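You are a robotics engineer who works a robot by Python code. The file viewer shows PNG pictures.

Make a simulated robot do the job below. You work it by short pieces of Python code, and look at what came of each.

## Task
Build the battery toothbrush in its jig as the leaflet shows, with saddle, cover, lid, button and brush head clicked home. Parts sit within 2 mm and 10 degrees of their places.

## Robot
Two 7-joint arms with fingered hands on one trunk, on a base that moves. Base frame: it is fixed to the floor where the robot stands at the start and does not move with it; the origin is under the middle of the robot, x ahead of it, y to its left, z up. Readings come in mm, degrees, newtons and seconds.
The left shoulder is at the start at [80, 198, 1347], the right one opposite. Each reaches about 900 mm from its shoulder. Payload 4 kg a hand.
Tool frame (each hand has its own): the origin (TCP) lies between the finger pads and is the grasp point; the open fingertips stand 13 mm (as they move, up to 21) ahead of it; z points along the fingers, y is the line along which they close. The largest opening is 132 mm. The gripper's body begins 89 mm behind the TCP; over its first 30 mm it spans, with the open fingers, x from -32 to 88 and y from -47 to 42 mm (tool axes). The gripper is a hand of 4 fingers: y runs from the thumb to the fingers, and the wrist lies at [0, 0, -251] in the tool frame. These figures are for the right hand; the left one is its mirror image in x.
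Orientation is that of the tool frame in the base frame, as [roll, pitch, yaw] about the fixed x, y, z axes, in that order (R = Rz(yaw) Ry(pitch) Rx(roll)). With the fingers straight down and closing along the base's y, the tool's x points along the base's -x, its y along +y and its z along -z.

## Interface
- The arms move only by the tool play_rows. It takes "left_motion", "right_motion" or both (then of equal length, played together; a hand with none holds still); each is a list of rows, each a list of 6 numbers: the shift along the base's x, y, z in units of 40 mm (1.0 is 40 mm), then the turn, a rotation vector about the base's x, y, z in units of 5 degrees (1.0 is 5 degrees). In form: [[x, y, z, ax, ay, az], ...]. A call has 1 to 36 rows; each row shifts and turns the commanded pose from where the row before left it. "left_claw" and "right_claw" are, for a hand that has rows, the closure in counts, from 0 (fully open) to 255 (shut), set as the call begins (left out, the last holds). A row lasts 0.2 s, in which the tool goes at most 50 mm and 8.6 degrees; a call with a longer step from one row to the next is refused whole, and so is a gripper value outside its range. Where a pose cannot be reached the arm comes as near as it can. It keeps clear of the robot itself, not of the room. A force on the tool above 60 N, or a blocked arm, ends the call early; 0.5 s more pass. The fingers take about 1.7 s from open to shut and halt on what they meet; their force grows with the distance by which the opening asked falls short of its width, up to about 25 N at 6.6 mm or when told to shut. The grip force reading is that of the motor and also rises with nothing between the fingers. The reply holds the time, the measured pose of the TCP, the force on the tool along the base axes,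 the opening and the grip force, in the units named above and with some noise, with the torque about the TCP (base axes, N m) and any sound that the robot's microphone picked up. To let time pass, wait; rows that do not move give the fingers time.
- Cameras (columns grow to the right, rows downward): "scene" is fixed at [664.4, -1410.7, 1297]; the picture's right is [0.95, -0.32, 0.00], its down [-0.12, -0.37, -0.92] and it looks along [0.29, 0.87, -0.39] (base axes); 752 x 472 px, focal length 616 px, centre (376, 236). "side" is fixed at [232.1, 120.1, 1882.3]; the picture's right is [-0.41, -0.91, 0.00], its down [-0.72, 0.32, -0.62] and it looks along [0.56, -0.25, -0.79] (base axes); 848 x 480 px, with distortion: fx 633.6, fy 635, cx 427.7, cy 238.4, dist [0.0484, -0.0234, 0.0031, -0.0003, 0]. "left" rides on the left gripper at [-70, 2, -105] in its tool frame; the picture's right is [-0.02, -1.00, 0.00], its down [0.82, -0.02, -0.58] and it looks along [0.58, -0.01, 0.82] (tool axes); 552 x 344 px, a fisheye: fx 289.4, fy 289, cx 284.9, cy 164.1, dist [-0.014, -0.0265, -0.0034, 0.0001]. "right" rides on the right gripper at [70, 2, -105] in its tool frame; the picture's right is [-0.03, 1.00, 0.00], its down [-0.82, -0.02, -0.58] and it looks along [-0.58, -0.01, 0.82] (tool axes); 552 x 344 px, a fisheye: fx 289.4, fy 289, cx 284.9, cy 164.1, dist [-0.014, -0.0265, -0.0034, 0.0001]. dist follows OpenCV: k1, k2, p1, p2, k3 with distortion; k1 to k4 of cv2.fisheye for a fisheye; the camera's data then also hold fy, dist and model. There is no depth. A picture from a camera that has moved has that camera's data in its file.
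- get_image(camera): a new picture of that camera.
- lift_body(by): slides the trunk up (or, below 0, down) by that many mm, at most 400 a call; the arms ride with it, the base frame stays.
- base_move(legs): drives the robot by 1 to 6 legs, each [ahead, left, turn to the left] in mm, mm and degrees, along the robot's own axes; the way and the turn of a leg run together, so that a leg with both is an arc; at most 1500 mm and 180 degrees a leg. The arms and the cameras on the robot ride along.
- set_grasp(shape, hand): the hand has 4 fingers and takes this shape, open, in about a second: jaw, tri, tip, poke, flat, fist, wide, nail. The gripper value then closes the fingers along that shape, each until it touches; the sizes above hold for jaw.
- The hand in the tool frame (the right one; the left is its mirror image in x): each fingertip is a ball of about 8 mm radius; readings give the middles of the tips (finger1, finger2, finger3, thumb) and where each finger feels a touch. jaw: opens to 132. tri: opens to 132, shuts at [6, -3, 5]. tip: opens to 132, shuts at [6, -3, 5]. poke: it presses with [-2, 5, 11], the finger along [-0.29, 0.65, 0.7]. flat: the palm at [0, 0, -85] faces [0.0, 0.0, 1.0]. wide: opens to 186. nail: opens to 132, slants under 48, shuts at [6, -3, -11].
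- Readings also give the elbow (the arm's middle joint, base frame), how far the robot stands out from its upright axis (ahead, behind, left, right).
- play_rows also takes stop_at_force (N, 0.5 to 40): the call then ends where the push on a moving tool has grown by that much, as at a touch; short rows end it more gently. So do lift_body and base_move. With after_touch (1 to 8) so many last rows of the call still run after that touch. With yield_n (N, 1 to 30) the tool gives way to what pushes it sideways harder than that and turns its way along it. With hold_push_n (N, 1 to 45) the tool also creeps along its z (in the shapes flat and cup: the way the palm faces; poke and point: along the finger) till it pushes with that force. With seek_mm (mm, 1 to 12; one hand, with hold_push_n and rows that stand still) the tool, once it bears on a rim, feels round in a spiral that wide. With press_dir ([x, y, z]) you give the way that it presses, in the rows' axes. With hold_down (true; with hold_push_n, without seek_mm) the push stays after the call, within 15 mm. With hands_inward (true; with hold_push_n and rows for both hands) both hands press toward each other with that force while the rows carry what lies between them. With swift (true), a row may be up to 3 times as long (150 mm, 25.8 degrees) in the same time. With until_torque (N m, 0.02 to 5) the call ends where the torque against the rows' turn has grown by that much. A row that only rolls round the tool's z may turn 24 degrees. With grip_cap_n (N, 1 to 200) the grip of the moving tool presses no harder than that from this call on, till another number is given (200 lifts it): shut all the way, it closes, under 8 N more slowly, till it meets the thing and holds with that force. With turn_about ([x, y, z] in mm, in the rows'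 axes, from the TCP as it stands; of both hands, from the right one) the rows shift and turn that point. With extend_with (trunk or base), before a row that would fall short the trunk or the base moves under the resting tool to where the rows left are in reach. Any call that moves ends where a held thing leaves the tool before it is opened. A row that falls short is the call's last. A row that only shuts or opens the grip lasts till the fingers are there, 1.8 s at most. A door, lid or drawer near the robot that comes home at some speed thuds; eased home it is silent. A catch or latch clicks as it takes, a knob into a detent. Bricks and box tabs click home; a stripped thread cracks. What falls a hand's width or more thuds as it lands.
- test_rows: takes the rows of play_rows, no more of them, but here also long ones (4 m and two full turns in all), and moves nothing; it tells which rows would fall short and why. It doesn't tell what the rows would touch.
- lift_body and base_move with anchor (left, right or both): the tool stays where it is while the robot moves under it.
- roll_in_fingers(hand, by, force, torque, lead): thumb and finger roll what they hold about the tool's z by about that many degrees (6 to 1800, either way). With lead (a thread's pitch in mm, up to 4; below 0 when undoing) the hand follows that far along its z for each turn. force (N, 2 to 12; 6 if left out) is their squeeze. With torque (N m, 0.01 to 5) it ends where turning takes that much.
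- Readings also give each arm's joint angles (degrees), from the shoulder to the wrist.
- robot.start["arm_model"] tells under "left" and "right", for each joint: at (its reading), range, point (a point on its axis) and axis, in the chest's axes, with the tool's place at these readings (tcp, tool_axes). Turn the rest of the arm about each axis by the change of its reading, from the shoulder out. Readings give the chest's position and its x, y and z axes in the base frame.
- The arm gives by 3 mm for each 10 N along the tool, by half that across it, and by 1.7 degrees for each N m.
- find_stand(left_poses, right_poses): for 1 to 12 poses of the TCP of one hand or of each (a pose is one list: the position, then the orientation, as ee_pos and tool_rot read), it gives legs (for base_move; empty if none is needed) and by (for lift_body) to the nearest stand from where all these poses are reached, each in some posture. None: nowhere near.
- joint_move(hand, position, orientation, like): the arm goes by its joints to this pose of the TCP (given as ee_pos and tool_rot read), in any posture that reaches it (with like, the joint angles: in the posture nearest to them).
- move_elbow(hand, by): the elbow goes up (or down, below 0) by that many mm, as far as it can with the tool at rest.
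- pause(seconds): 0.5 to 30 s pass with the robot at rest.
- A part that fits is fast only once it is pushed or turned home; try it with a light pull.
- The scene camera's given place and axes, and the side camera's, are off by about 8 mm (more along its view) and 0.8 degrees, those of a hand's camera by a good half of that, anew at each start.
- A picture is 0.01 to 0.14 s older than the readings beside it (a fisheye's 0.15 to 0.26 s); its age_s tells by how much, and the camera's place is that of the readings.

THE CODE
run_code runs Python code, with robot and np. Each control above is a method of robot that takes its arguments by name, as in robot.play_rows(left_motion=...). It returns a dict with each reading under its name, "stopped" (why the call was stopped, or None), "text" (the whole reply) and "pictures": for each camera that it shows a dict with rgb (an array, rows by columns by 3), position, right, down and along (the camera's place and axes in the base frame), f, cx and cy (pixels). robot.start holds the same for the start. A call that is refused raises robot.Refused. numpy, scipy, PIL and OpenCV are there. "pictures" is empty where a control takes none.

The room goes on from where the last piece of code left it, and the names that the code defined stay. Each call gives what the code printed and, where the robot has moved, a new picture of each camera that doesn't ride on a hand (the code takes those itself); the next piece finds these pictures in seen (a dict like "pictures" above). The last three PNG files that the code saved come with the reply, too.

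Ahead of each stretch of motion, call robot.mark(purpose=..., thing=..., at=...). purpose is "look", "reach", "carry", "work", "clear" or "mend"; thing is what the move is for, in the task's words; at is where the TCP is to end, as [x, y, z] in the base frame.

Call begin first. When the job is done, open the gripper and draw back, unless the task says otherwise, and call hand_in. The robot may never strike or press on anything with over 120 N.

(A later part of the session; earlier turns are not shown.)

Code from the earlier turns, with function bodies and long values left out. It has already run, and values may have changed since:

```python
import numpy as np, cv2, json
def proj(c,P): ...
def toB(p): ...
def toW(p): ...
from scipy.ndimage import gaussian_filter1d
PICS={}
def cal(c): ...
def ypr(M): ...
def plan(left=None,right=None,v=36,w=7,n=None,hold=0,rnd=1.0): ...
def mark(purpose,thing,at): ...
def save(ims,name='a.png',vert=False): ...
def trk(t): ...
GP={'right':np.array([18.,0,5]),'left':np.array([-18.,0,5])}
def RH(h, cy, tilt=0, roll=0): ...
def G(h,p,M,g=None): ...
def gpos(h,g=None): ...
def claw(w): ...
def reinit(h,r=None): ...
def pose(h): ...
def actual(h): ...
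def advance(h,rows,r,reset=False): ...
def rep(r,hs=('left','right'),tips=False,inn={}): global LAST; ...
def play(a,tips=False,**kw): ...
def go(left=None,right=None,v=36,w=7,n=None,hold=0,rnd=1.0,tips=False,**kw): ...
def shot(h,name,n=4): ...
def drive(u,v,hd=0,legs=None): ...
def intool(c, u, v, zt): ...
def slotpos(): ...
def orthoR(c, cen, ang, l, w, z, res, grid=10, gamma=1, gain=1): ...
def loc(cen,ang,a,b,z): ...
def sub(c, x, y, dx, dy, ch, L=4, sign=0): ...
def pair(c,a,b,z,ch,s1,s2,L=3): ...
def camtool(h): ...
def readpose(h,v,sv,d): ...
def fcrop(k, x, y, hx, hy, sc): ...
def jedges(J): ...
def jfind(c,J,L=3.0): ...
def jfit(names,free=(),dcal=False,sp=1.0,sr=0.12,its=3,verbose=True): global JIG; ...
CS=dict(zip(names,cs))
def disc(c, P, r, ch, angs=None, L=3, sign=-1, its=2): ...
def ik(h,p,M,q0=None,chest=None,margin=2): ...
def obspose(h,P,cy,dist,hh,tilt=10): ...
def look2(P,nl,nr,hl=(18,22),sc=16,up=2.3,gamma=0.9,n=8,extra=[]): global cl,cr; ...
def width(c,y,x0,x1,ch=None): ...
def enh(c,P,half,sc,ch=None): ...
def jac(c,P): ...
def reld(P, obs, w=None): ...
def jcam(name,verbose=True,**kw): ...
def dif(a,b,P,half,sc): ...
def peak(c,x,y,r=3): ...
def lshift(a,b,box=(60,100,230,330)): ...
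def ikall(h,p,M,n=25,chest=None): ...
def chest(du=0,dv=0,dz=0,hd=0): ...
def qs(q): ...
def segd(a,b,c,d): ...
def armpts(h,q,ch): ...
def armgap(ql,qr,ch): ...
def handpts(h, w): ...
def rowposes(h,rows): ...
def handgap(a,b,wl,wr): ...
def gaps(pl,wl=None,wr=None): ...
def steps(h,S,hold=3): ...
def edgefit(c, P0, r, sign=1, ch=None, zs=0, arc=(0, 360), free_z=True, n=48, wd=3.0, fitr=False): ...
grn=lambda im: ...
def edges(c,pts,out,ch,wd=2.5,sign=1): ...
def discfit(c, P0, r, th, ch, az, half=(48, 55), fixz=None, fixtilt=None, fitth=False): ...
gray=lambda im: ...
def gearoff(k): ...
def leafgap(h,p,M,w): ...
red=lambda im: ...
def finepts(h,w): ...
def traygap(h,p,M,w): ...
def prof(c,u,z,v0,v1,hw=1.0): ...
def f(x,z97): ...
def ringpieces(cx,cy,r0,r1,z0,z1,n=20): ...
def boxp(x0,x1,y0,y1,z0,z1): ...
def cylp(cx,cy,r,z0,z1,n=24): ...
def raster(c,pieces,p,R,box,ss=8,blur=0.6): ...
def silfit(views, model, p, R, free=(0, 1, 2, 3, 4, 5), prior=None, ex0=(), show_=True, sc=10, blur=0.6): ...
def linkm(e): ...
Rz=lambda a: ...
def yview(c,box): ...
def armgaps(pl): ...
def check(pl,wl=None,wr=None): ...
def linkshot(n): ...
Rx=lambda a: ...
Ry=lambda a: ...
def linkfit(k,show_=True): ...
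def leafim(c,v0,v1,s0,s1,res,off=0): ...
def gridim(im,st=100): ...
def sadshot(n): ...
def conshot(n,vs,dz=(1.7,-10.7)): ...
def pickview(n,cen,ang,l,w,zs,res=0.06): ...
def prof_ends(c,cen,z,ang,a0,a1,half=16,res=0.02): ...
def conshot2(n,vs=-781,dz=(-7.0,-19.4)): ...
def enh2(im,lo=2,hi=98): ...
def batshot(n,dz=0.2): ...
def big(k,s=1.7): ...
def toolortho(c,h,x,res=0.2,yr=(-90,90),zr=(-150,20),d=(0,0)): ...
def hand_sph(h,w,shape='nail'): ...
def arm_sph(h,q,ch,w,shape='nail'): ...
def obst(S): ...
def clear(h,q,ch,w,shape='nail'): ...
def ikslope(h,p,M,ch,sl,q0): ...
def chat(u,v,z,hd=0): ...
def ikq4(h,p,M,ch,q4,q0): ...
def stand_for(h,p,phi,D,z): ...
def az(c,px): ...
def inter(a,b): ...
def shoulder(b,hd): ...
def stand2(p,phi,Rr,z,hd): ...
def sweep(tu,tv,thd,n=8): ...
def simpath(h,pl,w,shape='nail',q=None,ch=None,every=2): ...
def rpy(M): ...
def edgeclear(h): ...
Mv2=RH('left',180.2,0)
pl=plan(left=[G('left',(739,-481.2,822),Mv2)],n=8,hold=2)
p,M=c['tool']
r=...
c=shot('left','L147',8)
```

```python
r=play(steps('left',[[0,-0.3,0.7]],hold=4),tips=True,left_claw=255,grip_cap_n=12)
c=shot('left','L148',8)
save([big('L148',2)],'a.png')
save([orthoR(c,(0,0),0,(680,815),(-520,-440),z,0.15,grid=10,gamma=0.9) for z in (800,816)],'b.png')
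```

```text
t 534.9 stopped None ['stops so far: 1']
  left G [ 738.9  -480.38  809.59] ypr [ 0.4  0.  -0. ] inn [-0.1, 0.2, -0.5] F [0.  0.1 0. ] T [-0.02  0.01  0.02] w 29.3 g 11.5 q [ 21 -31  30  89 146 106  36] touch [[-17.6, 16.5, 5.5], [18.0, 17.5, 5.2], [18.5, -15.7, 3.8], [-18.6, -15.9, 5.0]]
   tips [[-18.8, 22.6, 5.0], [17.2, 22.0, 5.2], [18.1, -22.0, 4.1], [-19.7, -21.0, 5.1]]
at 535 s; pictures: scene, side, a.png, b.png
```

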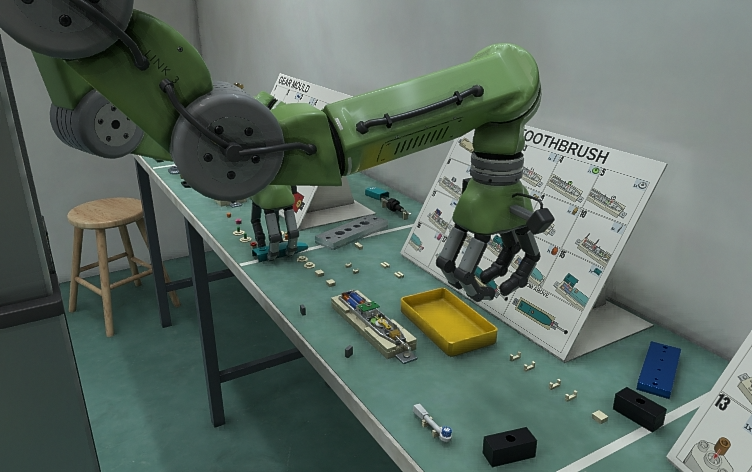

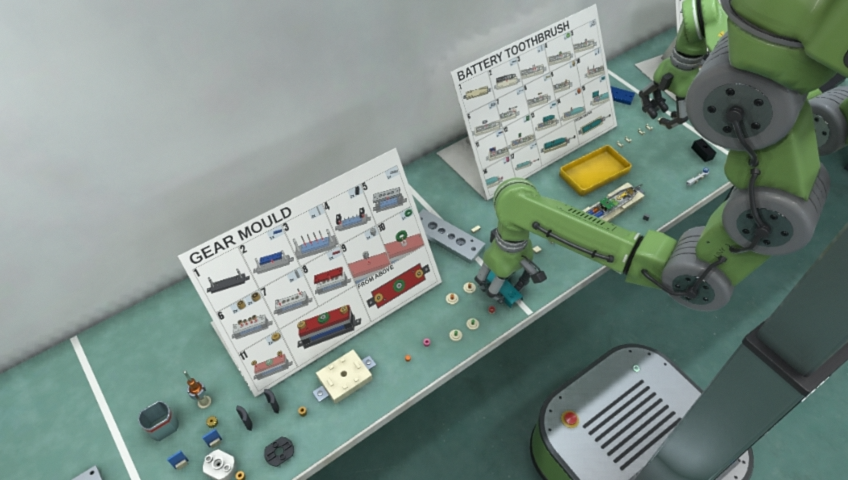

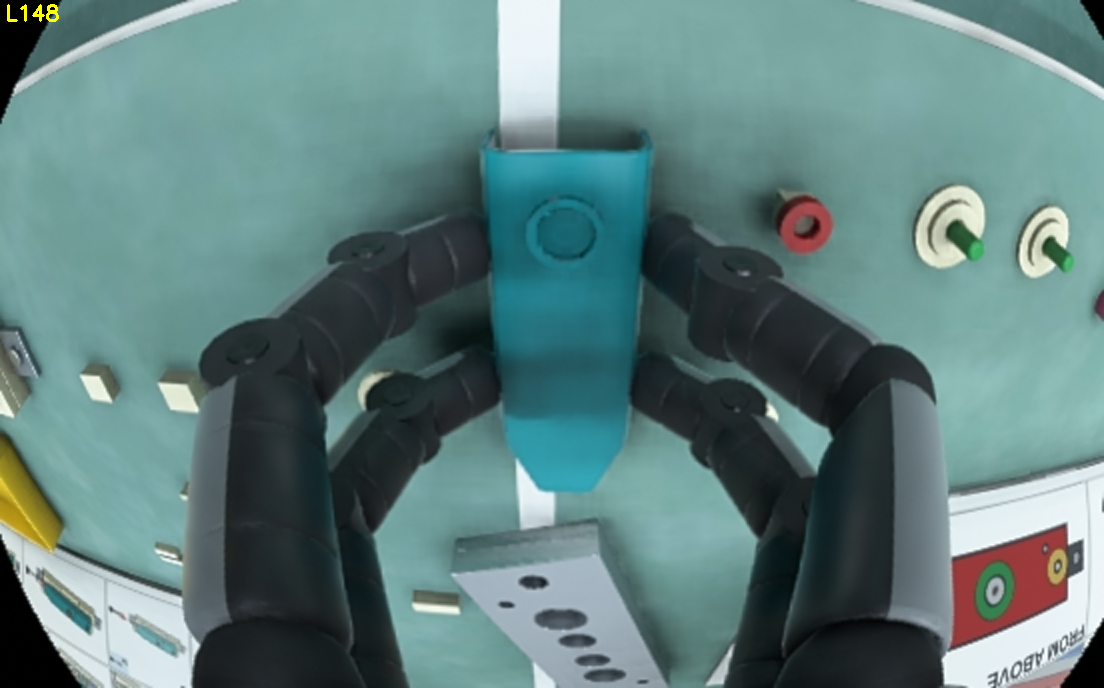

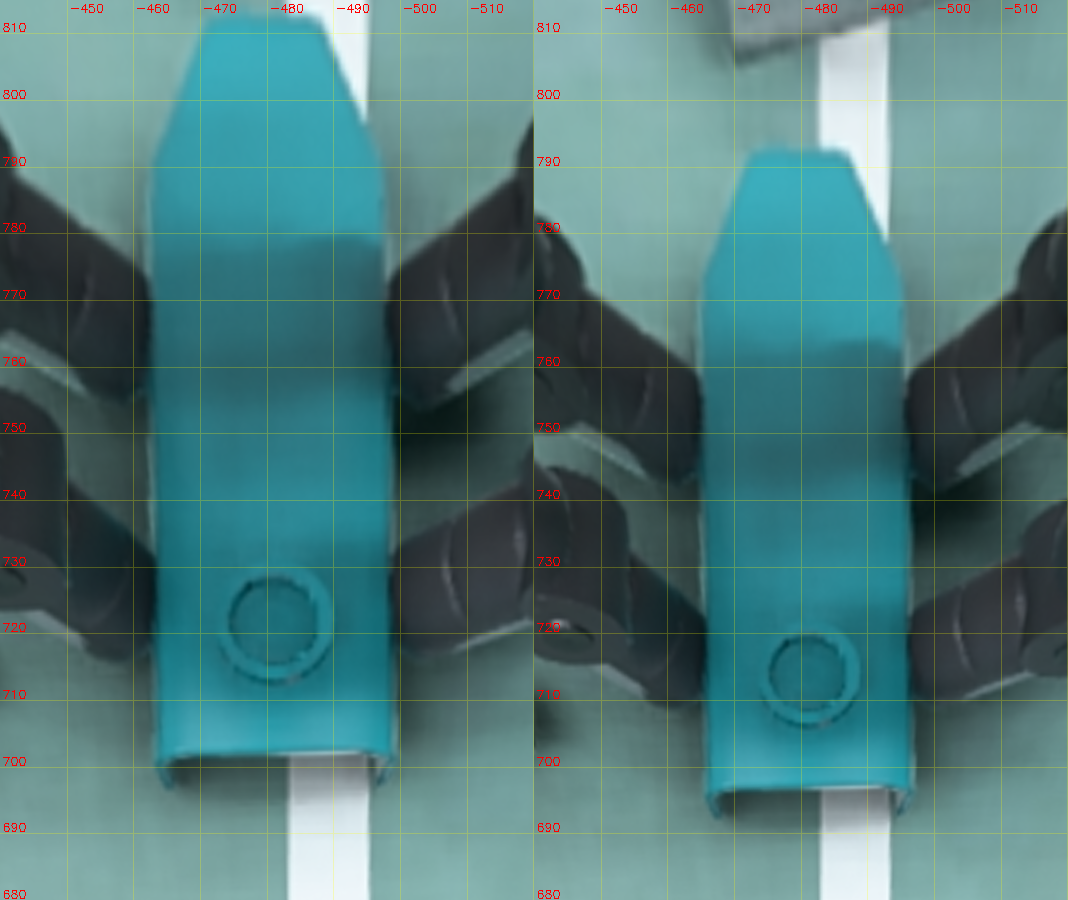

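```python
def tealness(im):
    im=im.astype(np.float32);return (im[...,2]-im[...,0])/(im.sum(-1)+30)
def covfit(c,zc,xs=list(range(-38,-30,2))+list(range(-8,8,2))+list(range(32,52,2))):
    # centre line of the held cover in the tool frame, from its silhouette, at tool depth zc
    p,M=c['tool'];ys=np.arange(-24,24,0.1);o=[]
    for x in xs:
        P=p+np.stack([np.full(ys.shape,x),ys,np.full(ys.shape,zc)],-1)@M.T
        uv=proj(c,toW(P)).astype(np.float32)
        im=cv2.remap(c['rgbf'],uv[None,:,0],uv[None,:,1],cv2.INTER_CUBIC)[0];t=tealness(im)
        g=np.gradient(gaussian_filter1d(t,4));i=np.argmax(g[:200]);j=280+np.argmin(g[280:])
        o.append((x,(ys[i]+ys[j])/2,ys[j]-ys[i]))
    o=np.array(o);a=np.polyfit(o[:,0],o[:,1],1);return o,a
c=cal(PICS['L148']);o,a=covfit(c,2.0);print(o.round(2),a,np.degrees(a[0]))
print(c['tool'][0],c['tool'][1].round(3))
```

```text
[[-38.     0.4   31.4 ]
 [-36.     0.45  31.5 ]
 [-34.     0.45  31.5 ]
 [-32.     0.55  31.5 ]
 [ -8.     0.45  31.1 ]
 [ -6.     0.4   31.2 ]
 [ -4.     0.45  31.3 ]
 [ -2.     0.4   31.2 ]
 [  0.     1.25  32.9 ]
 [  2.     1.05  32.7 ]
 [  4.     0.95  32.7 ]
 [  6.     0.8   33.2 ]
 [ 32.     0.05  31.1 ]
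 [ 34.     0.1   30.8 ]
 [ 36.     0.15  30.7 ]
 [ 38.     0.05  30.5 ]
 [ 40.    -0.15  28.9 ]
 [ 42.     0.    27.2 ]
 [ 44.    -0.3   25.2 ]
 [ 46.    -0.2   23.8 ]
 [ 48.    -0.2   22.2 ]
 [ 50.    -0.4   20.6 ]] [-0.01  0.42] -0.5625653498897222
[ 738.9  -480.37  814.59] [[ 1.    0.01  0.  ]
 [ 0.01 -1.   -0.  ]
 [ 0.    0.   -1.  ]]
at 535 s; pictures: none, as the robot has not moved
```

```python
CH=np.array([-26.2,0.42,14.6]);GP['left']=CH
Mcv=RH('left',89.65,0)
g=gpos('left');print(g)
pl=plan(left=[G('left',g+[0,0,40],pose('left')[1]),G('left',(752,-620,862),RH('left',140,0)),G('left',(764.4,-797.2,862),Mcv),G('left',(764.4,-797.2,843),Mcv)],v=30,hold=3)
check(pl,wl=33);q=simpath('left',pl,33,'jaw')
```

```text
[ 712.71 -480.99  799.98]
20 rows; every row is in reach
 hands 85 arms (177, ' -44  -14   36   72  141  116    6', '   6  -35   63   73  135  126  -51')
  left tray 33.9 leaf 87
0 [ 739. -480.  822.]   21  -32   31   90  146  108   35 0.0 {'arm_gm': 185, 'arm_tb': 291, 'arm_wall': 355, 'h_gm': 84, 'h_gus': 242, 'h_wall': 363, 'zmin': 1023}
2 [ 743. -500.  855.]   16  -35   35   94  142  115   32 0.0 {'arm_gm': 205, 'arm_tb': 296, 'arm_wall': 351, 'h_gm': 103, 'h_gus': 250, 'h_wall': 359, 'zmin': 1037}
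4 [ 754. -552.  865.]    4  -36   37   94  141  117   29 0.0 {'arm_gm': 227, 'arm_tb': 280, 'arm_wall': 340, 'h_gm': 138, 'h_gus': 270, 'h_wall': 345, 'zmin': 1042}
6 [ 766. -606.  872.]   -8  -34   38   93  139  120   25 0.0 {'arm_gm': 257, 'arm_tb': 270, 'arm_wall': 328, 'h_gm': 156, 'h_gus': 305, 'h_wall': 325, 'zmin': 1044}
8 [ 771. -659.  876.]  -19  -31   39   90  139  121   21 0.0 {'arm_gm': 294, 'arm_tb': 267, 'arm_wall': 323, 'h_gm': 149, 'h_gus': 344, 'h_wall': 313, 'zmin': 1045}
10 [ 769. -711.  877.]  -28  -28   39   86  138  121   17 0.0 {'arm_gm': 337, 'arm_tb': 269, 'arm_wall': 325, 'h_gm': 148, 'h_gus': 390, 'h_wall': 311, 'zmin': 1044}
12 [ 767. -762.  877.]  -36  -23   39   81  138  121   11 0.0 {'arm_gm': 371, 'arm_tb': 270, 'arm_wall': 327, 'h_gm': 150, 'h_gus': 423, 'h_wall': 312, 'zmin': 1044}
14 [ 765. -811.  874.]  -43  -17   38   75  139  120    5 0.0 {'arm_gm': 381, 'arm_tb': 271, 'arm_wall': 329, 'h_gm': 153, 'h_gus': 458, 'h_wall': 317, 'zmin': 1045}
16 [ 765. -823.  858.]  -44  -14   36   72  141  116    6 0.0 {'arm_gm': 382, 'arm_tb': 263, 'arm_wall': 329, 'h_gm': 146, 'h_gus': 468, 'h_wall': 318, 'zmin': 1038}
18 [ 765. -823.  858.]  -44  -14   36   72  141  116    6 0.0 {'arm_gm': 382, 'arm_tb': 263, 'arm_wall': 329, 'h_gm': 146, 'h_gus': 468, 'h_wall': 318, 'zmin': 1038}
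19 [ 765. -823.  858.]  -44  -14   36   72  141  116    6 0.0 {'arm_gm': 382, 'arm_tb': 263, 'arm_wall': 329, 'h_gm': 146, 'h_gus': 468, 'h_wall': 318, 'zmin': 1038}
at 535 s; pictures: scene, side
```

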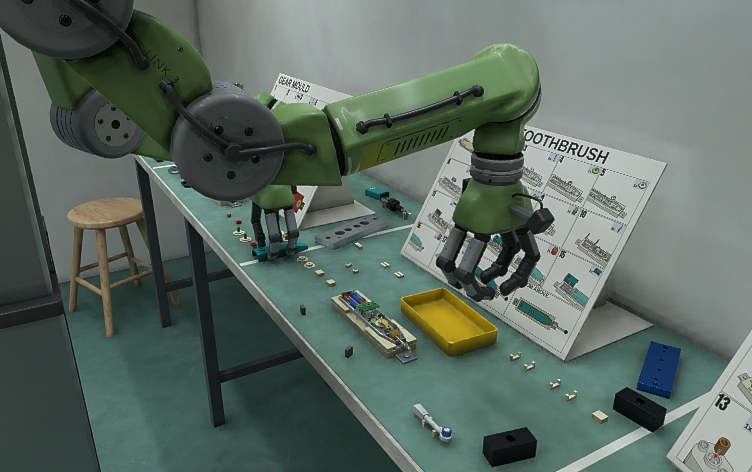

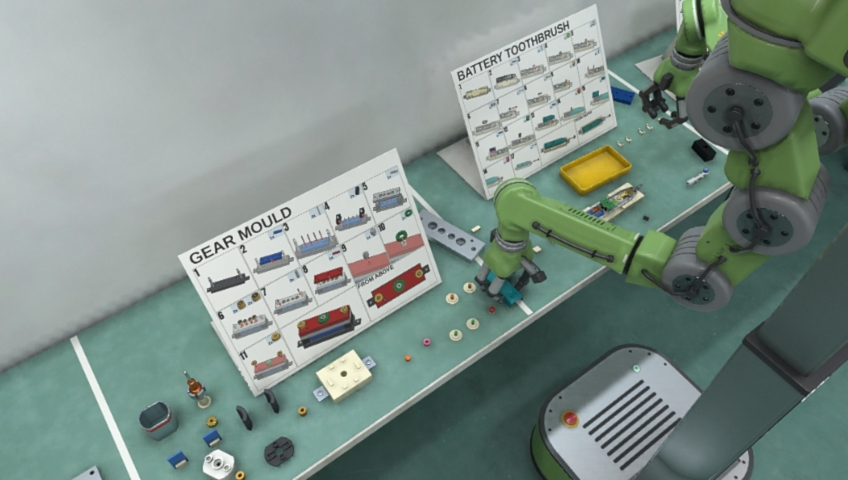

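```python
mark('carry','cover',(764.4,-823.4,836.6))
r=play(pl,tips=True)
shot('left','L149',8);c=jcam('L149');p,M=c['tool'];print(p+M@CH,ypr(M))
shot('right','R123',8)
save([big('L149',2)],'a.png');save([big('R123',2)],'c.png')
save([orthoR(c,(764.6,-790),90,(-110,85),(-35,35),z,0.2,grid=10,gamma=0.8) for z in (818,822,843,858)],'b.png')
```

```text
t 539.0 stopped None ['stops so far: 1']
  left G [ 764.14 -798.78  843.11] ypr [-90.1  -0.2  -0.1] inn [-0.1, -1.8, 0.2] F [-0.2 -0.4 -0.1] T [ 0.03  0.01 -0.01] w 29.4 g 12.1 q [-44 -13  35  73 141 116   6] touch [[-17.7, 16.3, 5.9], [18.4, 17.4, 5.7], [17.7, -16.3, 4.1], [-19.1, -15.6, 5.6]]
   tips [[-18.8, 22.6, 5.0], [17.2, 22.0, 5.2], [18.3, -20.7, 4.1], [-19.7, -21.0, 5.1]]
L149 n 23 rms 0.23 dp [-0.04  0.05  0.78] dr [ 0.05 -0.04 -0.13]
[ 764.07 -798.64  843.85] [-90.19  -0.14  -0.09]
at 539 s; pictures: scene, side, a.png, c.png, b.png
```

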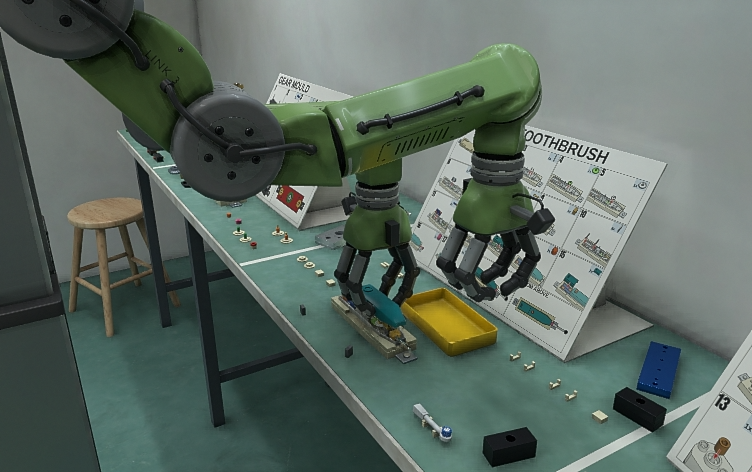

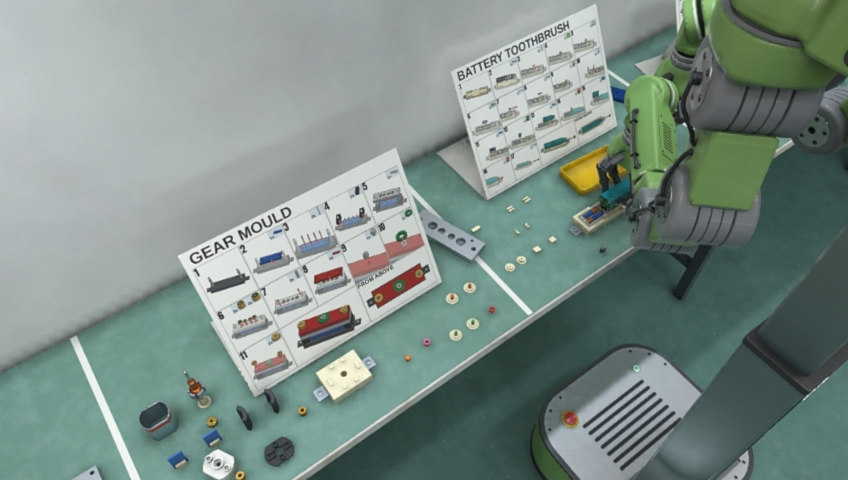

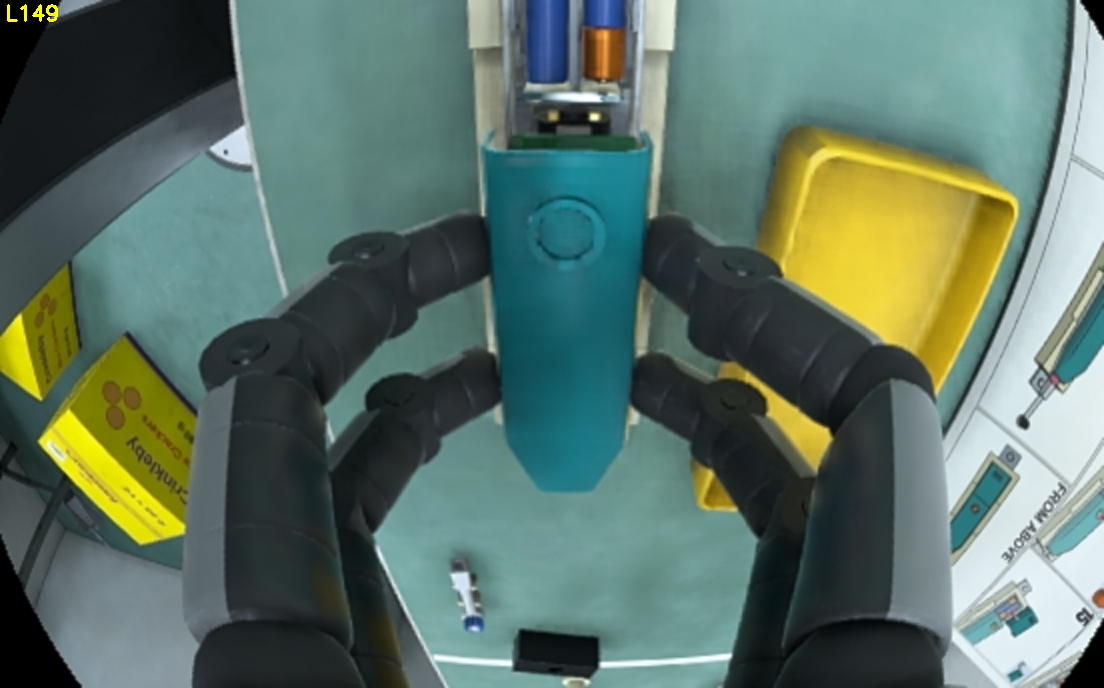

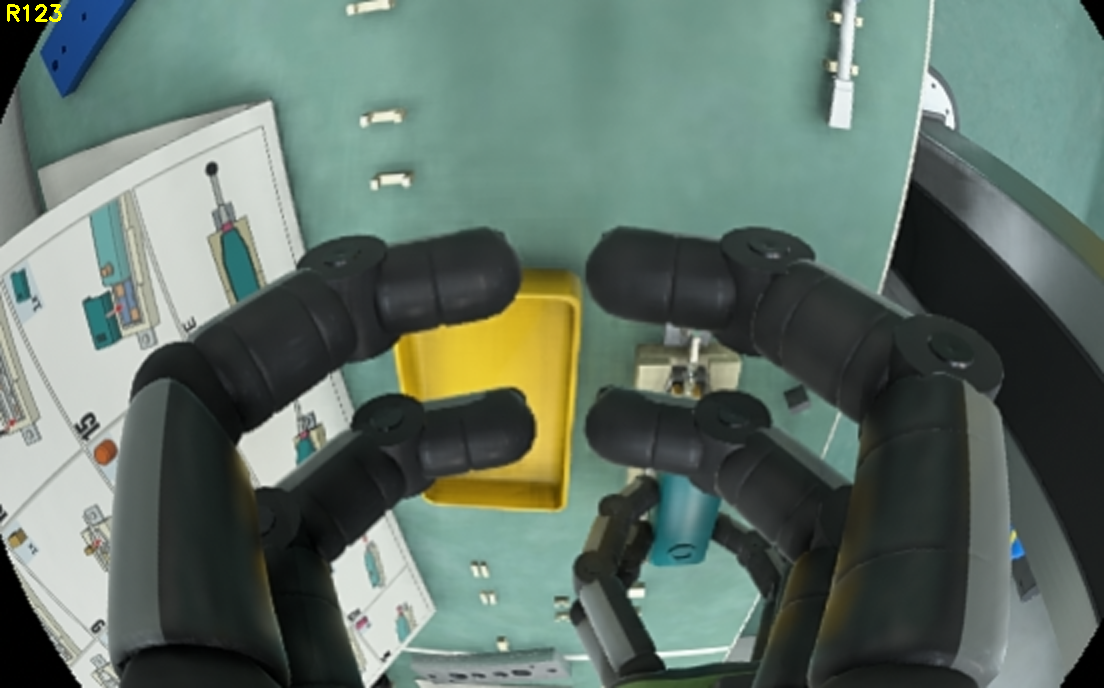

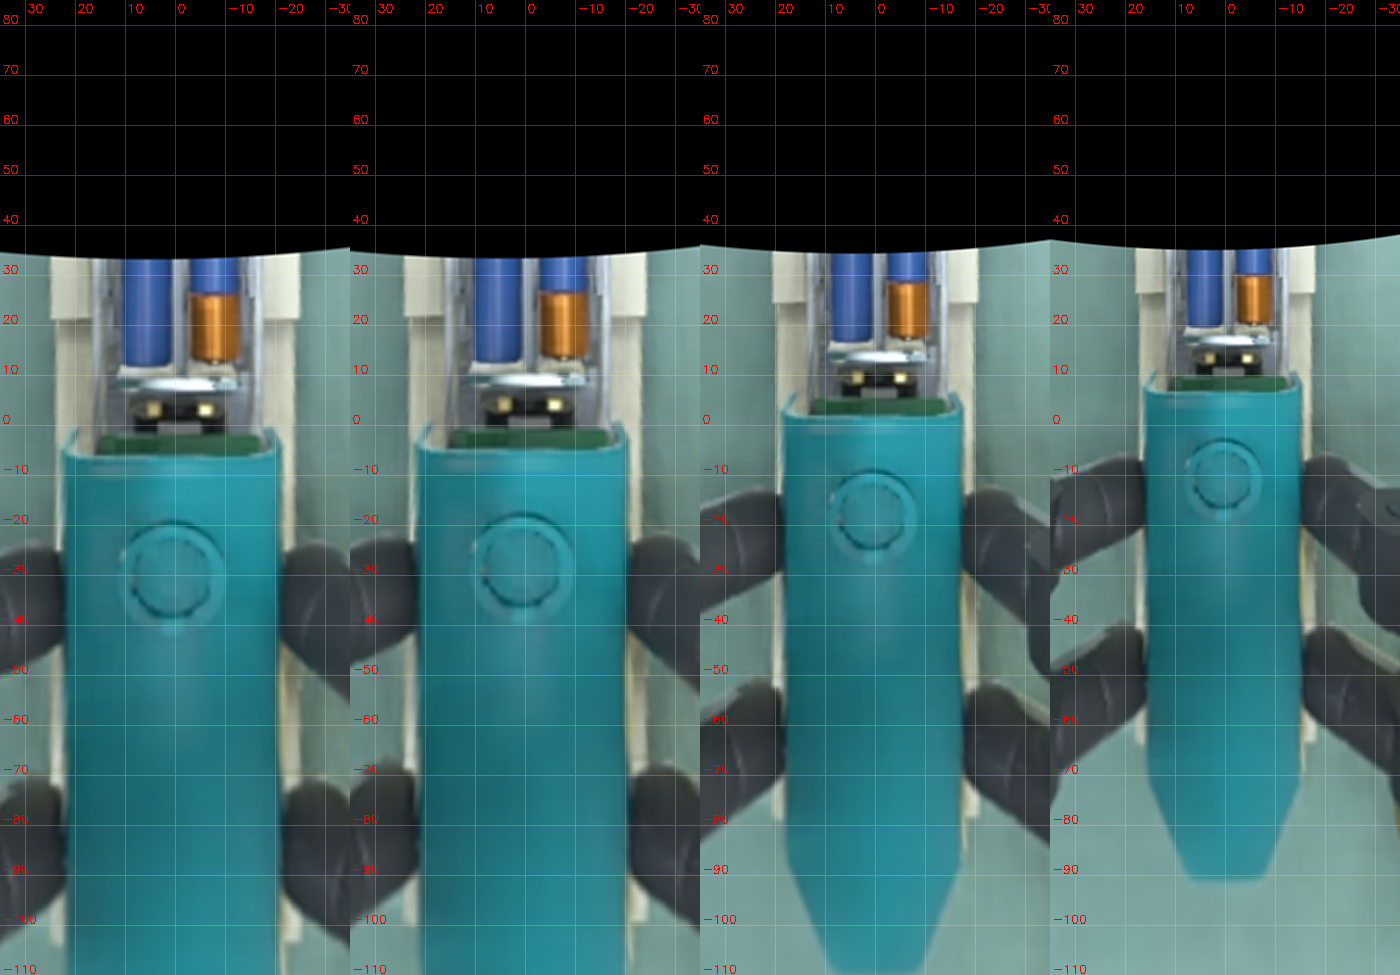

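```python
save([orthoR(c,(764.6,-790),90,(-12,34),(-26,26),z,0.07,grid=5,gamma=0.7) for z in (822,833.3)],'a.png')
save([orthoR(c,(764.6,-790),90,(-22,24),(-26,26),z,0.07,grid=5,gamma=0.7) for z in (843.85,860)],'b.png')
o,a=covfit(c,2.0);print(o.round(2).tolist())
c2=CS['L143'] if 'L143' in CS else jcam('L143')
save([orthoR(c2,(764.6,-800),90,(-95,80),(-26,26),z,0.17,grid=10,gamma=0.7) for z in (822,833.3)]+[orthoR(cal(PICS['R123']),(764.6,-800),90,(-125,50),(-26,26),z,0.17,grid=10,gamma=0.7) for z in (822,)],'c.png')
```

```text
[[-38.0, 0.45, 31.5], [-36.0, 0.45, 31.5], [-34.0, 0.4, 31.2], [-32.0, 0.4, 31.2], [-8.0, 0.55, 30.9], [-6.0, 0.55, 30.9], [-4.0, 0.4, 30.8], [-2.0, 0.4, 30.8], [0.0, 0.4, 30.8], [2.0, 0.25, 30.7], [4.0, 0.15, 30.5], [6.0, 0.0, 30.8], [32.0, 0.15, 30.5], [34.0, 0.1, 30.6], [36.0, 0.05, 30.3], [38.0, -0.05, 30.1], [40.0, -0.15, 28.7], [42.0, -0.15, 27.1], [44.0, -0.15, 25.5], [46.0, -0.15, 23.9], [48.0, -0.2, 22.4], [50.0, -0.3, 20.8]]
at 539 s; pictures: a.png, b.png, c.png
```

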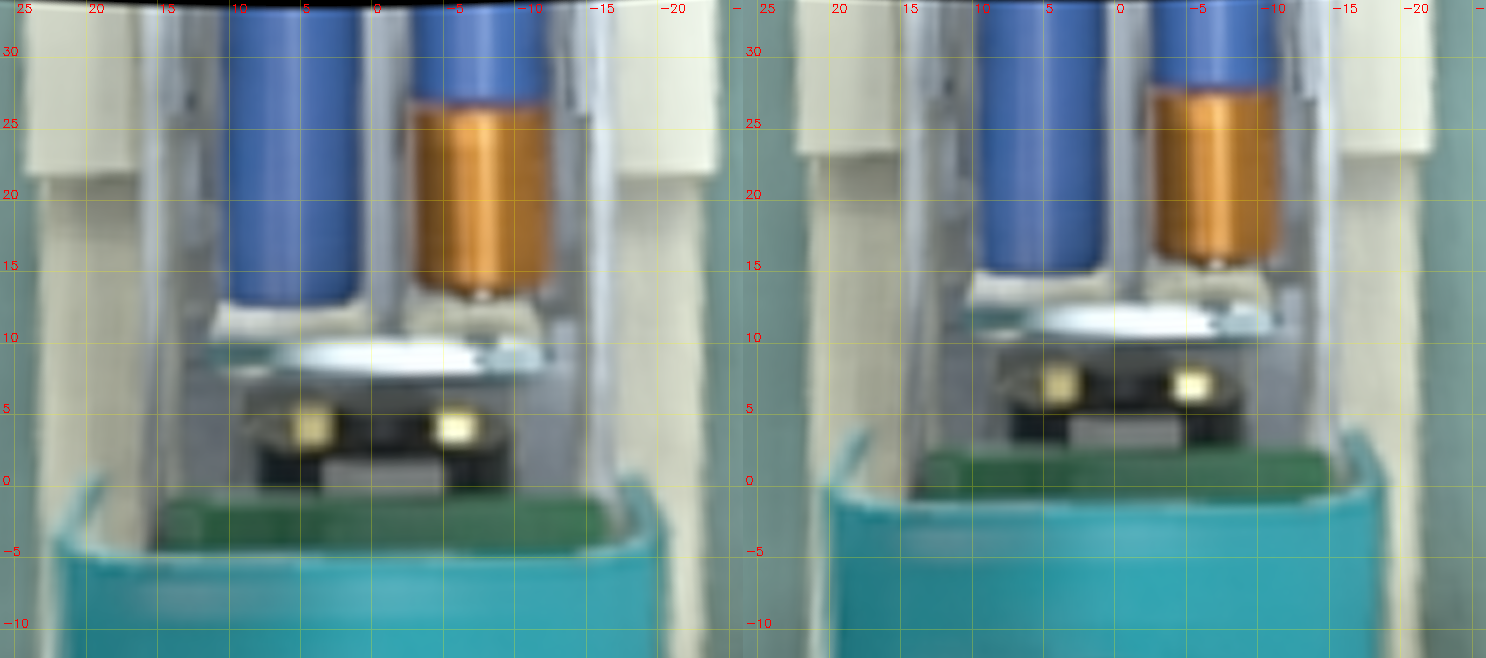

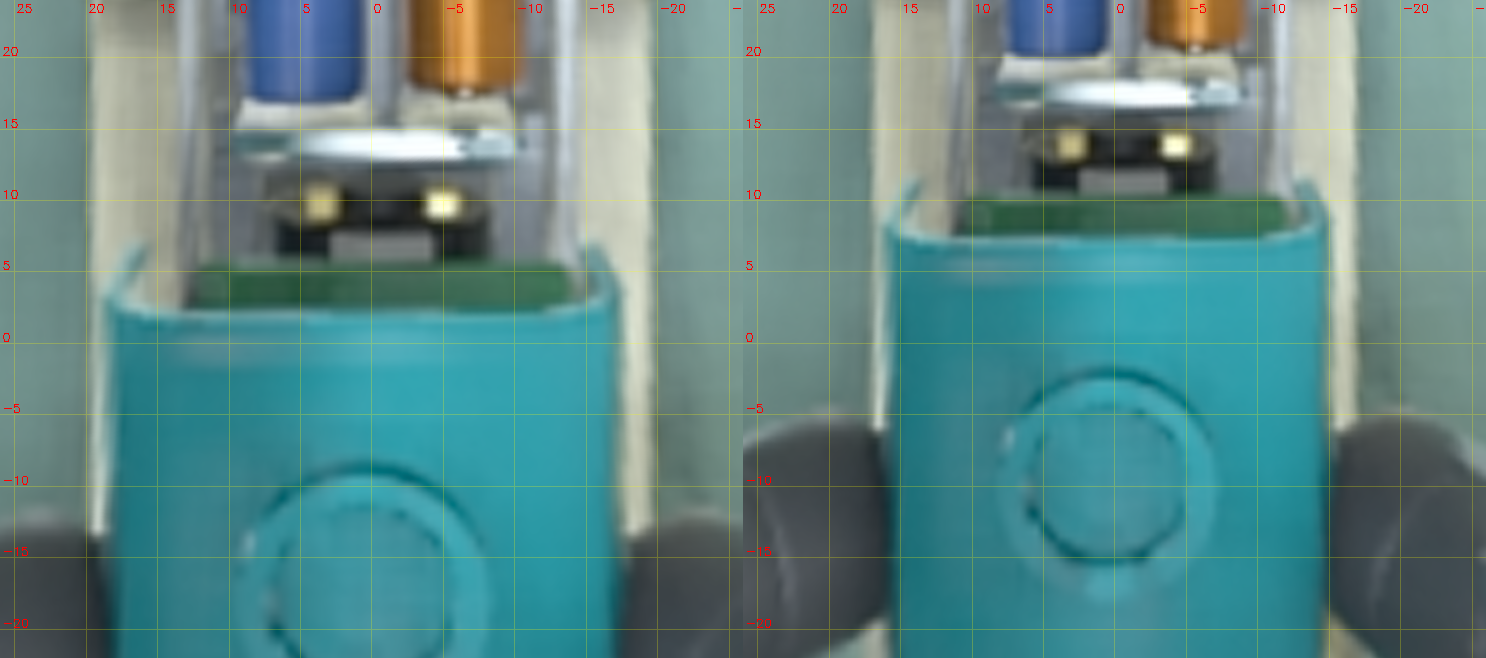

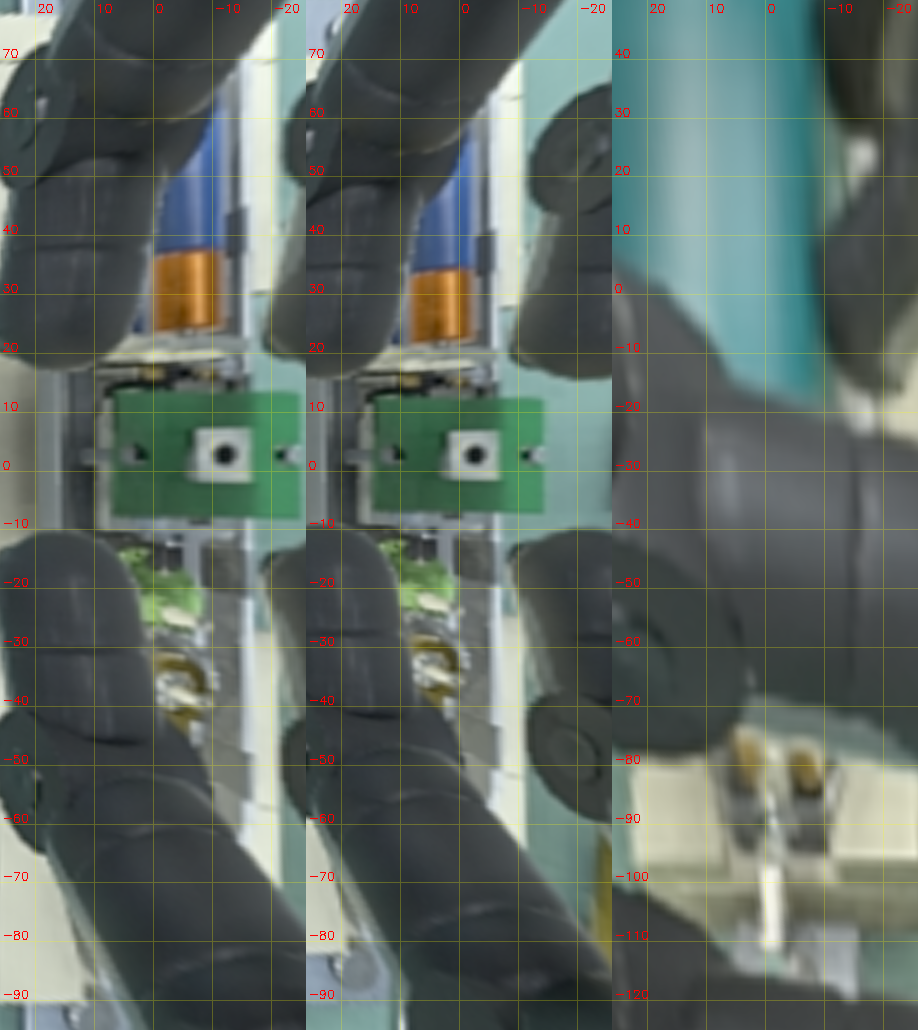

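```python
def covshot(n):
    shot('left',n,8);c=jcam(n);p,M=c['tool'];g=p+M@CH;print(g,ypr(M))
    save([orthoR(c,(764.6,-790),90,(-8,30),(-22,22),z,0.06,grid=5,gamma=0.7) for z in (822,g[2])],'a.png')
    o,a=covfit(c,2.0);print(o[:,1].round(2).tolist())
    return c
r=play(steps('left',[[0.6,1.0,-3,0,0,-0.15],[0.4,0.6,-3],[0,0,-2.5]],hold=3))
c=covshot('L150')
```

```text
t 540.3 stopped None ['stops so far: 1']
  left G [ 764.7  -796.45  834.7 ] ypr [-90.4  -0.2  -0.1] inn [-1.3, 1.5, 0.2] F [-0.2 -0.4 -0.4] T [ 0.01  0.01 -0.02] w 29.4 g 11.4 q [-44 -13  34  73 142 115   6] touch [[-17.9, 16.6, 4.8], [17.9, 17.1, 4.3], [17.7, -16.5, 3.8], [-19.1, -17.2, 5.7]]
L150 n 30 rms 0.34 dp [0.59 0.65 1.19] dr [ 0.03 -0.02 -0.22]
[ 765.13 -795.73  835.86] [-90.65  -0.18  -0.07]
[0.45, 0.4, 0.35, 0.4, 0.5, 0.45, 0.35, 0.35, 0.4, 0.25, 0.1, 0.0, 0.2, 0.1, 0.0, -0.15, -0.15, -0.2, -0.15, -0.1, -0.2, -0.3]
at 540 s; pictures: scene, side, a.png
```

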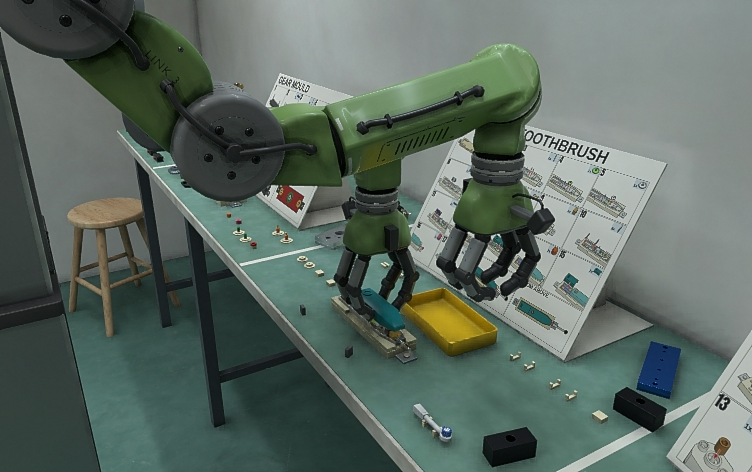

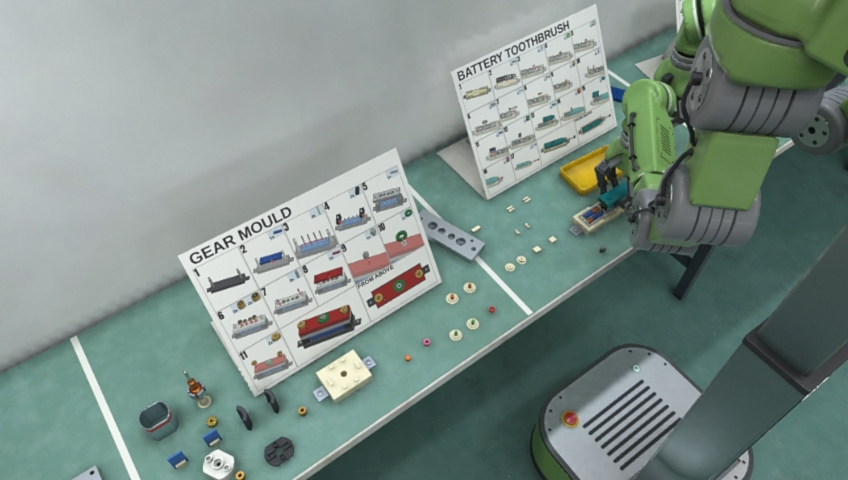

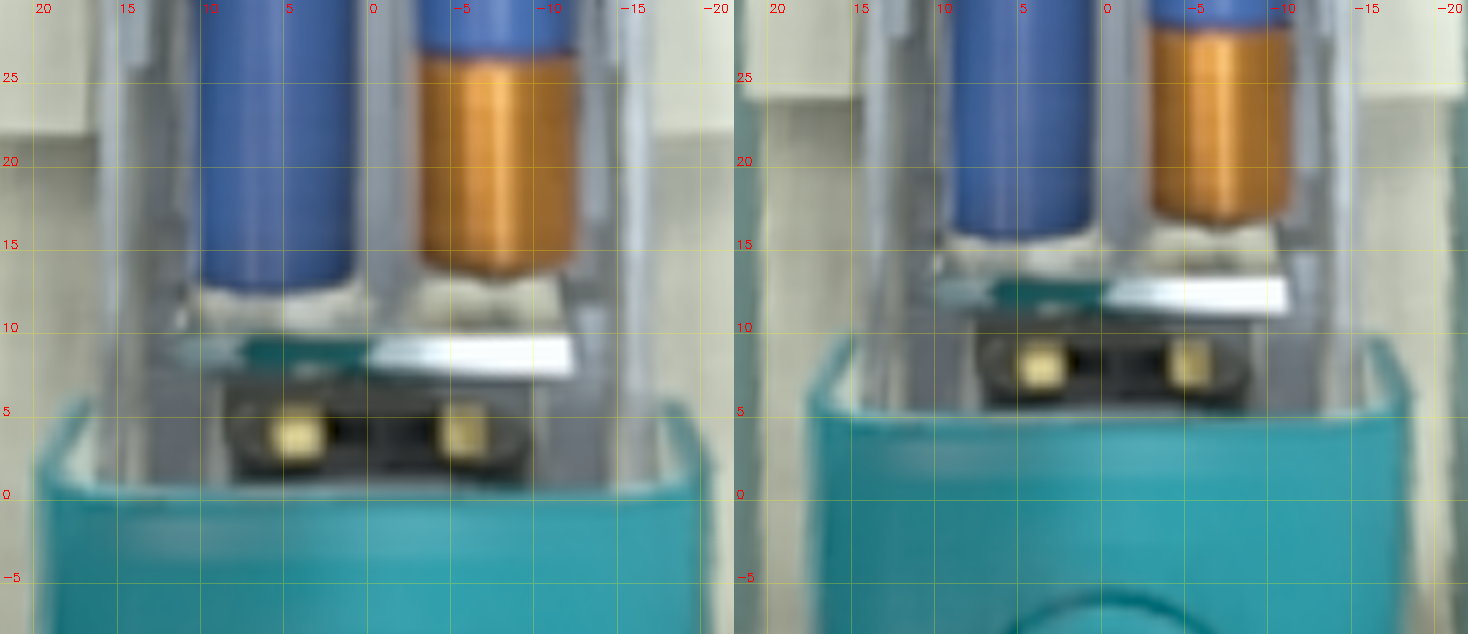

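```python
r=play(steps('left',[[0,-0.6,-2],[0,0,-2],[0,0,-2],[0,0,-1.5]],hold=3),stop_at_force=2.5)
c=covshot('L151')
```

```text
t 541.9 stopped None ['stops so far: 1']
  left G [ 764.74 -796.8   827.3 ] ypr [-90.5  -0.2  -0.1] inn [0.1, 0.8, 0.3] F [-0.2 -0.1  0.2] T [-0.01 -0.02  0.  ] w 29.4 g 12.0 q [-44 -12  32  72 143 113   7] touch [[-18.0, 16.3, 5.7], [18.3, 16.1, 5.5], [18.1, -16.8, 4.4], [-18.3, -16.3, 5.0]]
L151 n 28 rms 0.19 dp [1.21 0.1  0.72] dr [ 0.15  0.02 -0.16]
[ 765.78 -796.39  827.9 ] [-90.65  -0.22   0.04]
[0.0, 0.05, 0.05, -0.1, 0.0, -0.05, 0.0, -0.05, -0.2, -0.2, -0.1, -0.05, -0.2, -0.15, -0.25, -0.35, -0.5, -0.45, -0.5, -0.35, -0.4, -0.45]
at 542 s; pictures: scene, side, a.png
```

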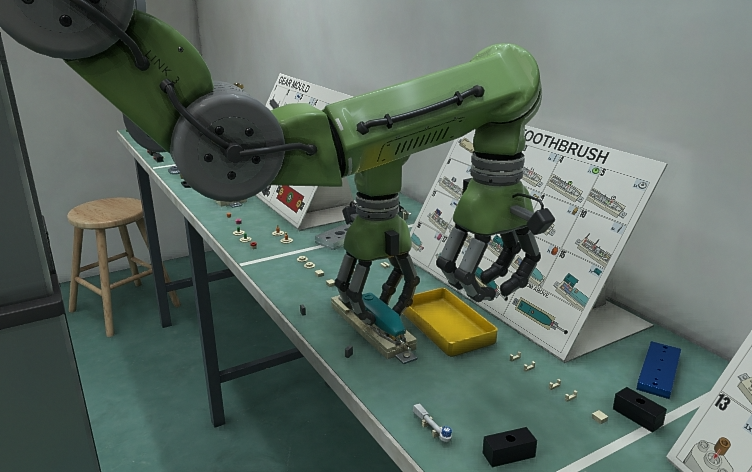

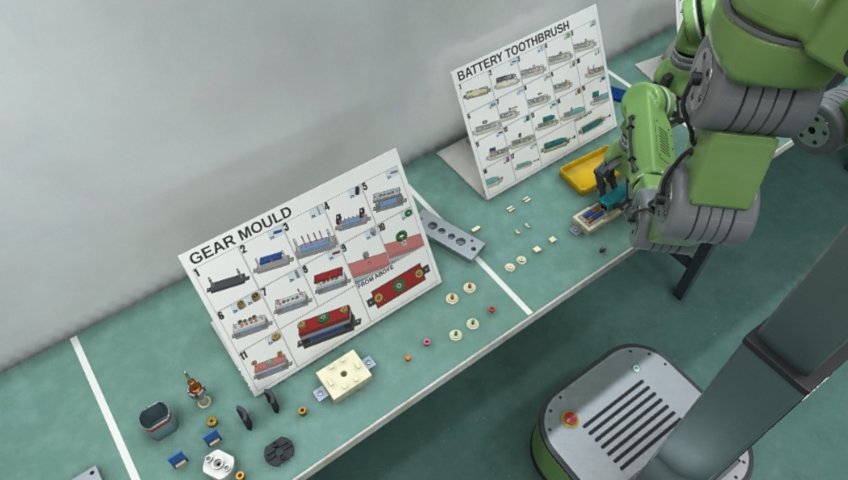

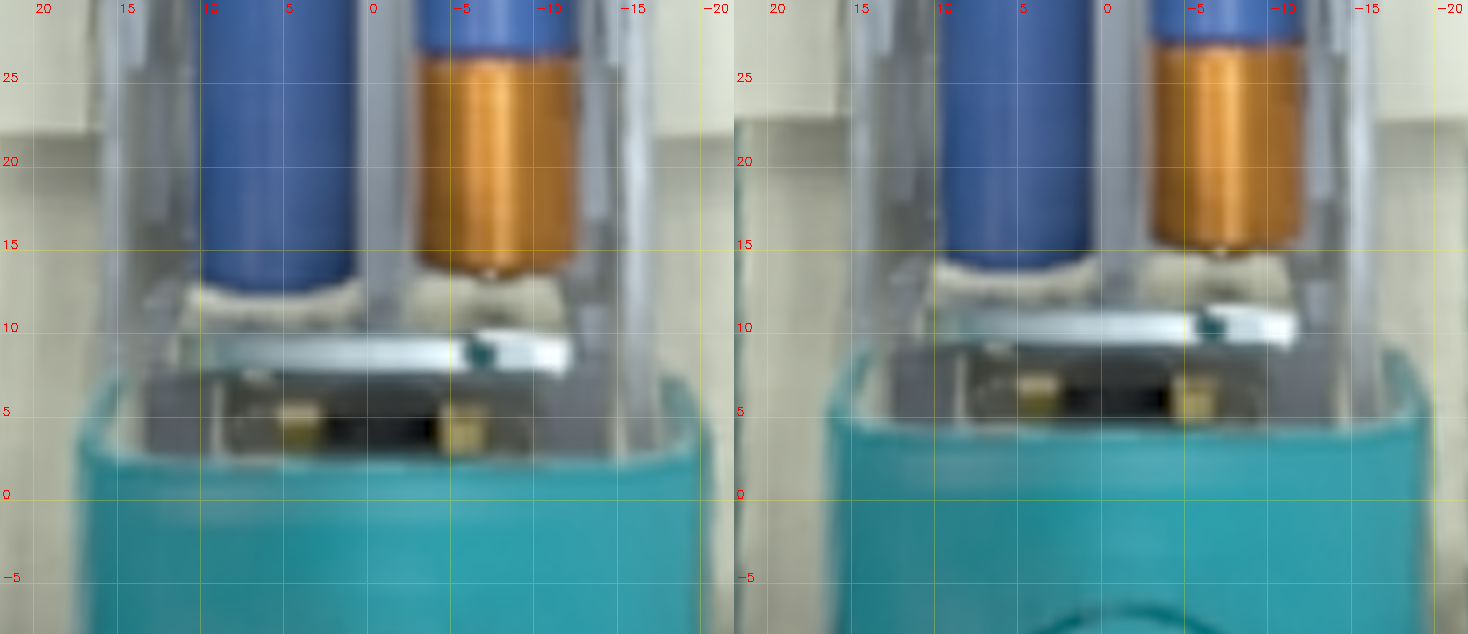

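```python
r=play(steps('left',[[-0.7,-0.5,-0.8],[0,0,-1.0]],hold=3),stop_at_force=2.5)
c=covshot('L152')
```

```text
t 543.1 stopped None ['stops so far: 1']
  left G [ 764.4  -797.1   825.45] ypr [-90.5  -0.2  -0.1] inn [1.3, 0.8, -0.2] F [-0.2 -0.2 -0.4] T [0.02 0.02 0.04] w 29.4 g 11.7 q [-44 -12  32  72 144 112   7] touch [[-17.9, 16.8, 5.5], [17.9, 15.7, 5.0], [17.9, -17.7, 5.3], [-19.5, -15.9, 4.9]]
L152 n 31 rms 0.23 dp [0.92 0.75 0.66] dr [-0.02 -0.25 -0.13]
[ 765.72 -796.4   826.13] [-90.67   0.04  -0.12]
[0.05, 0.0, -0.1, -0.15, -0.1, -0.15, -0.1, -0.15, -0.2, -0.2, -0.1, -0.1, -0.15, -0.15, -0.2, -0.35, -0.5, -0.4, -0.4, -0.4, -0.35, -0.45]
at 543 s; pictures: scene, side, a.png
```

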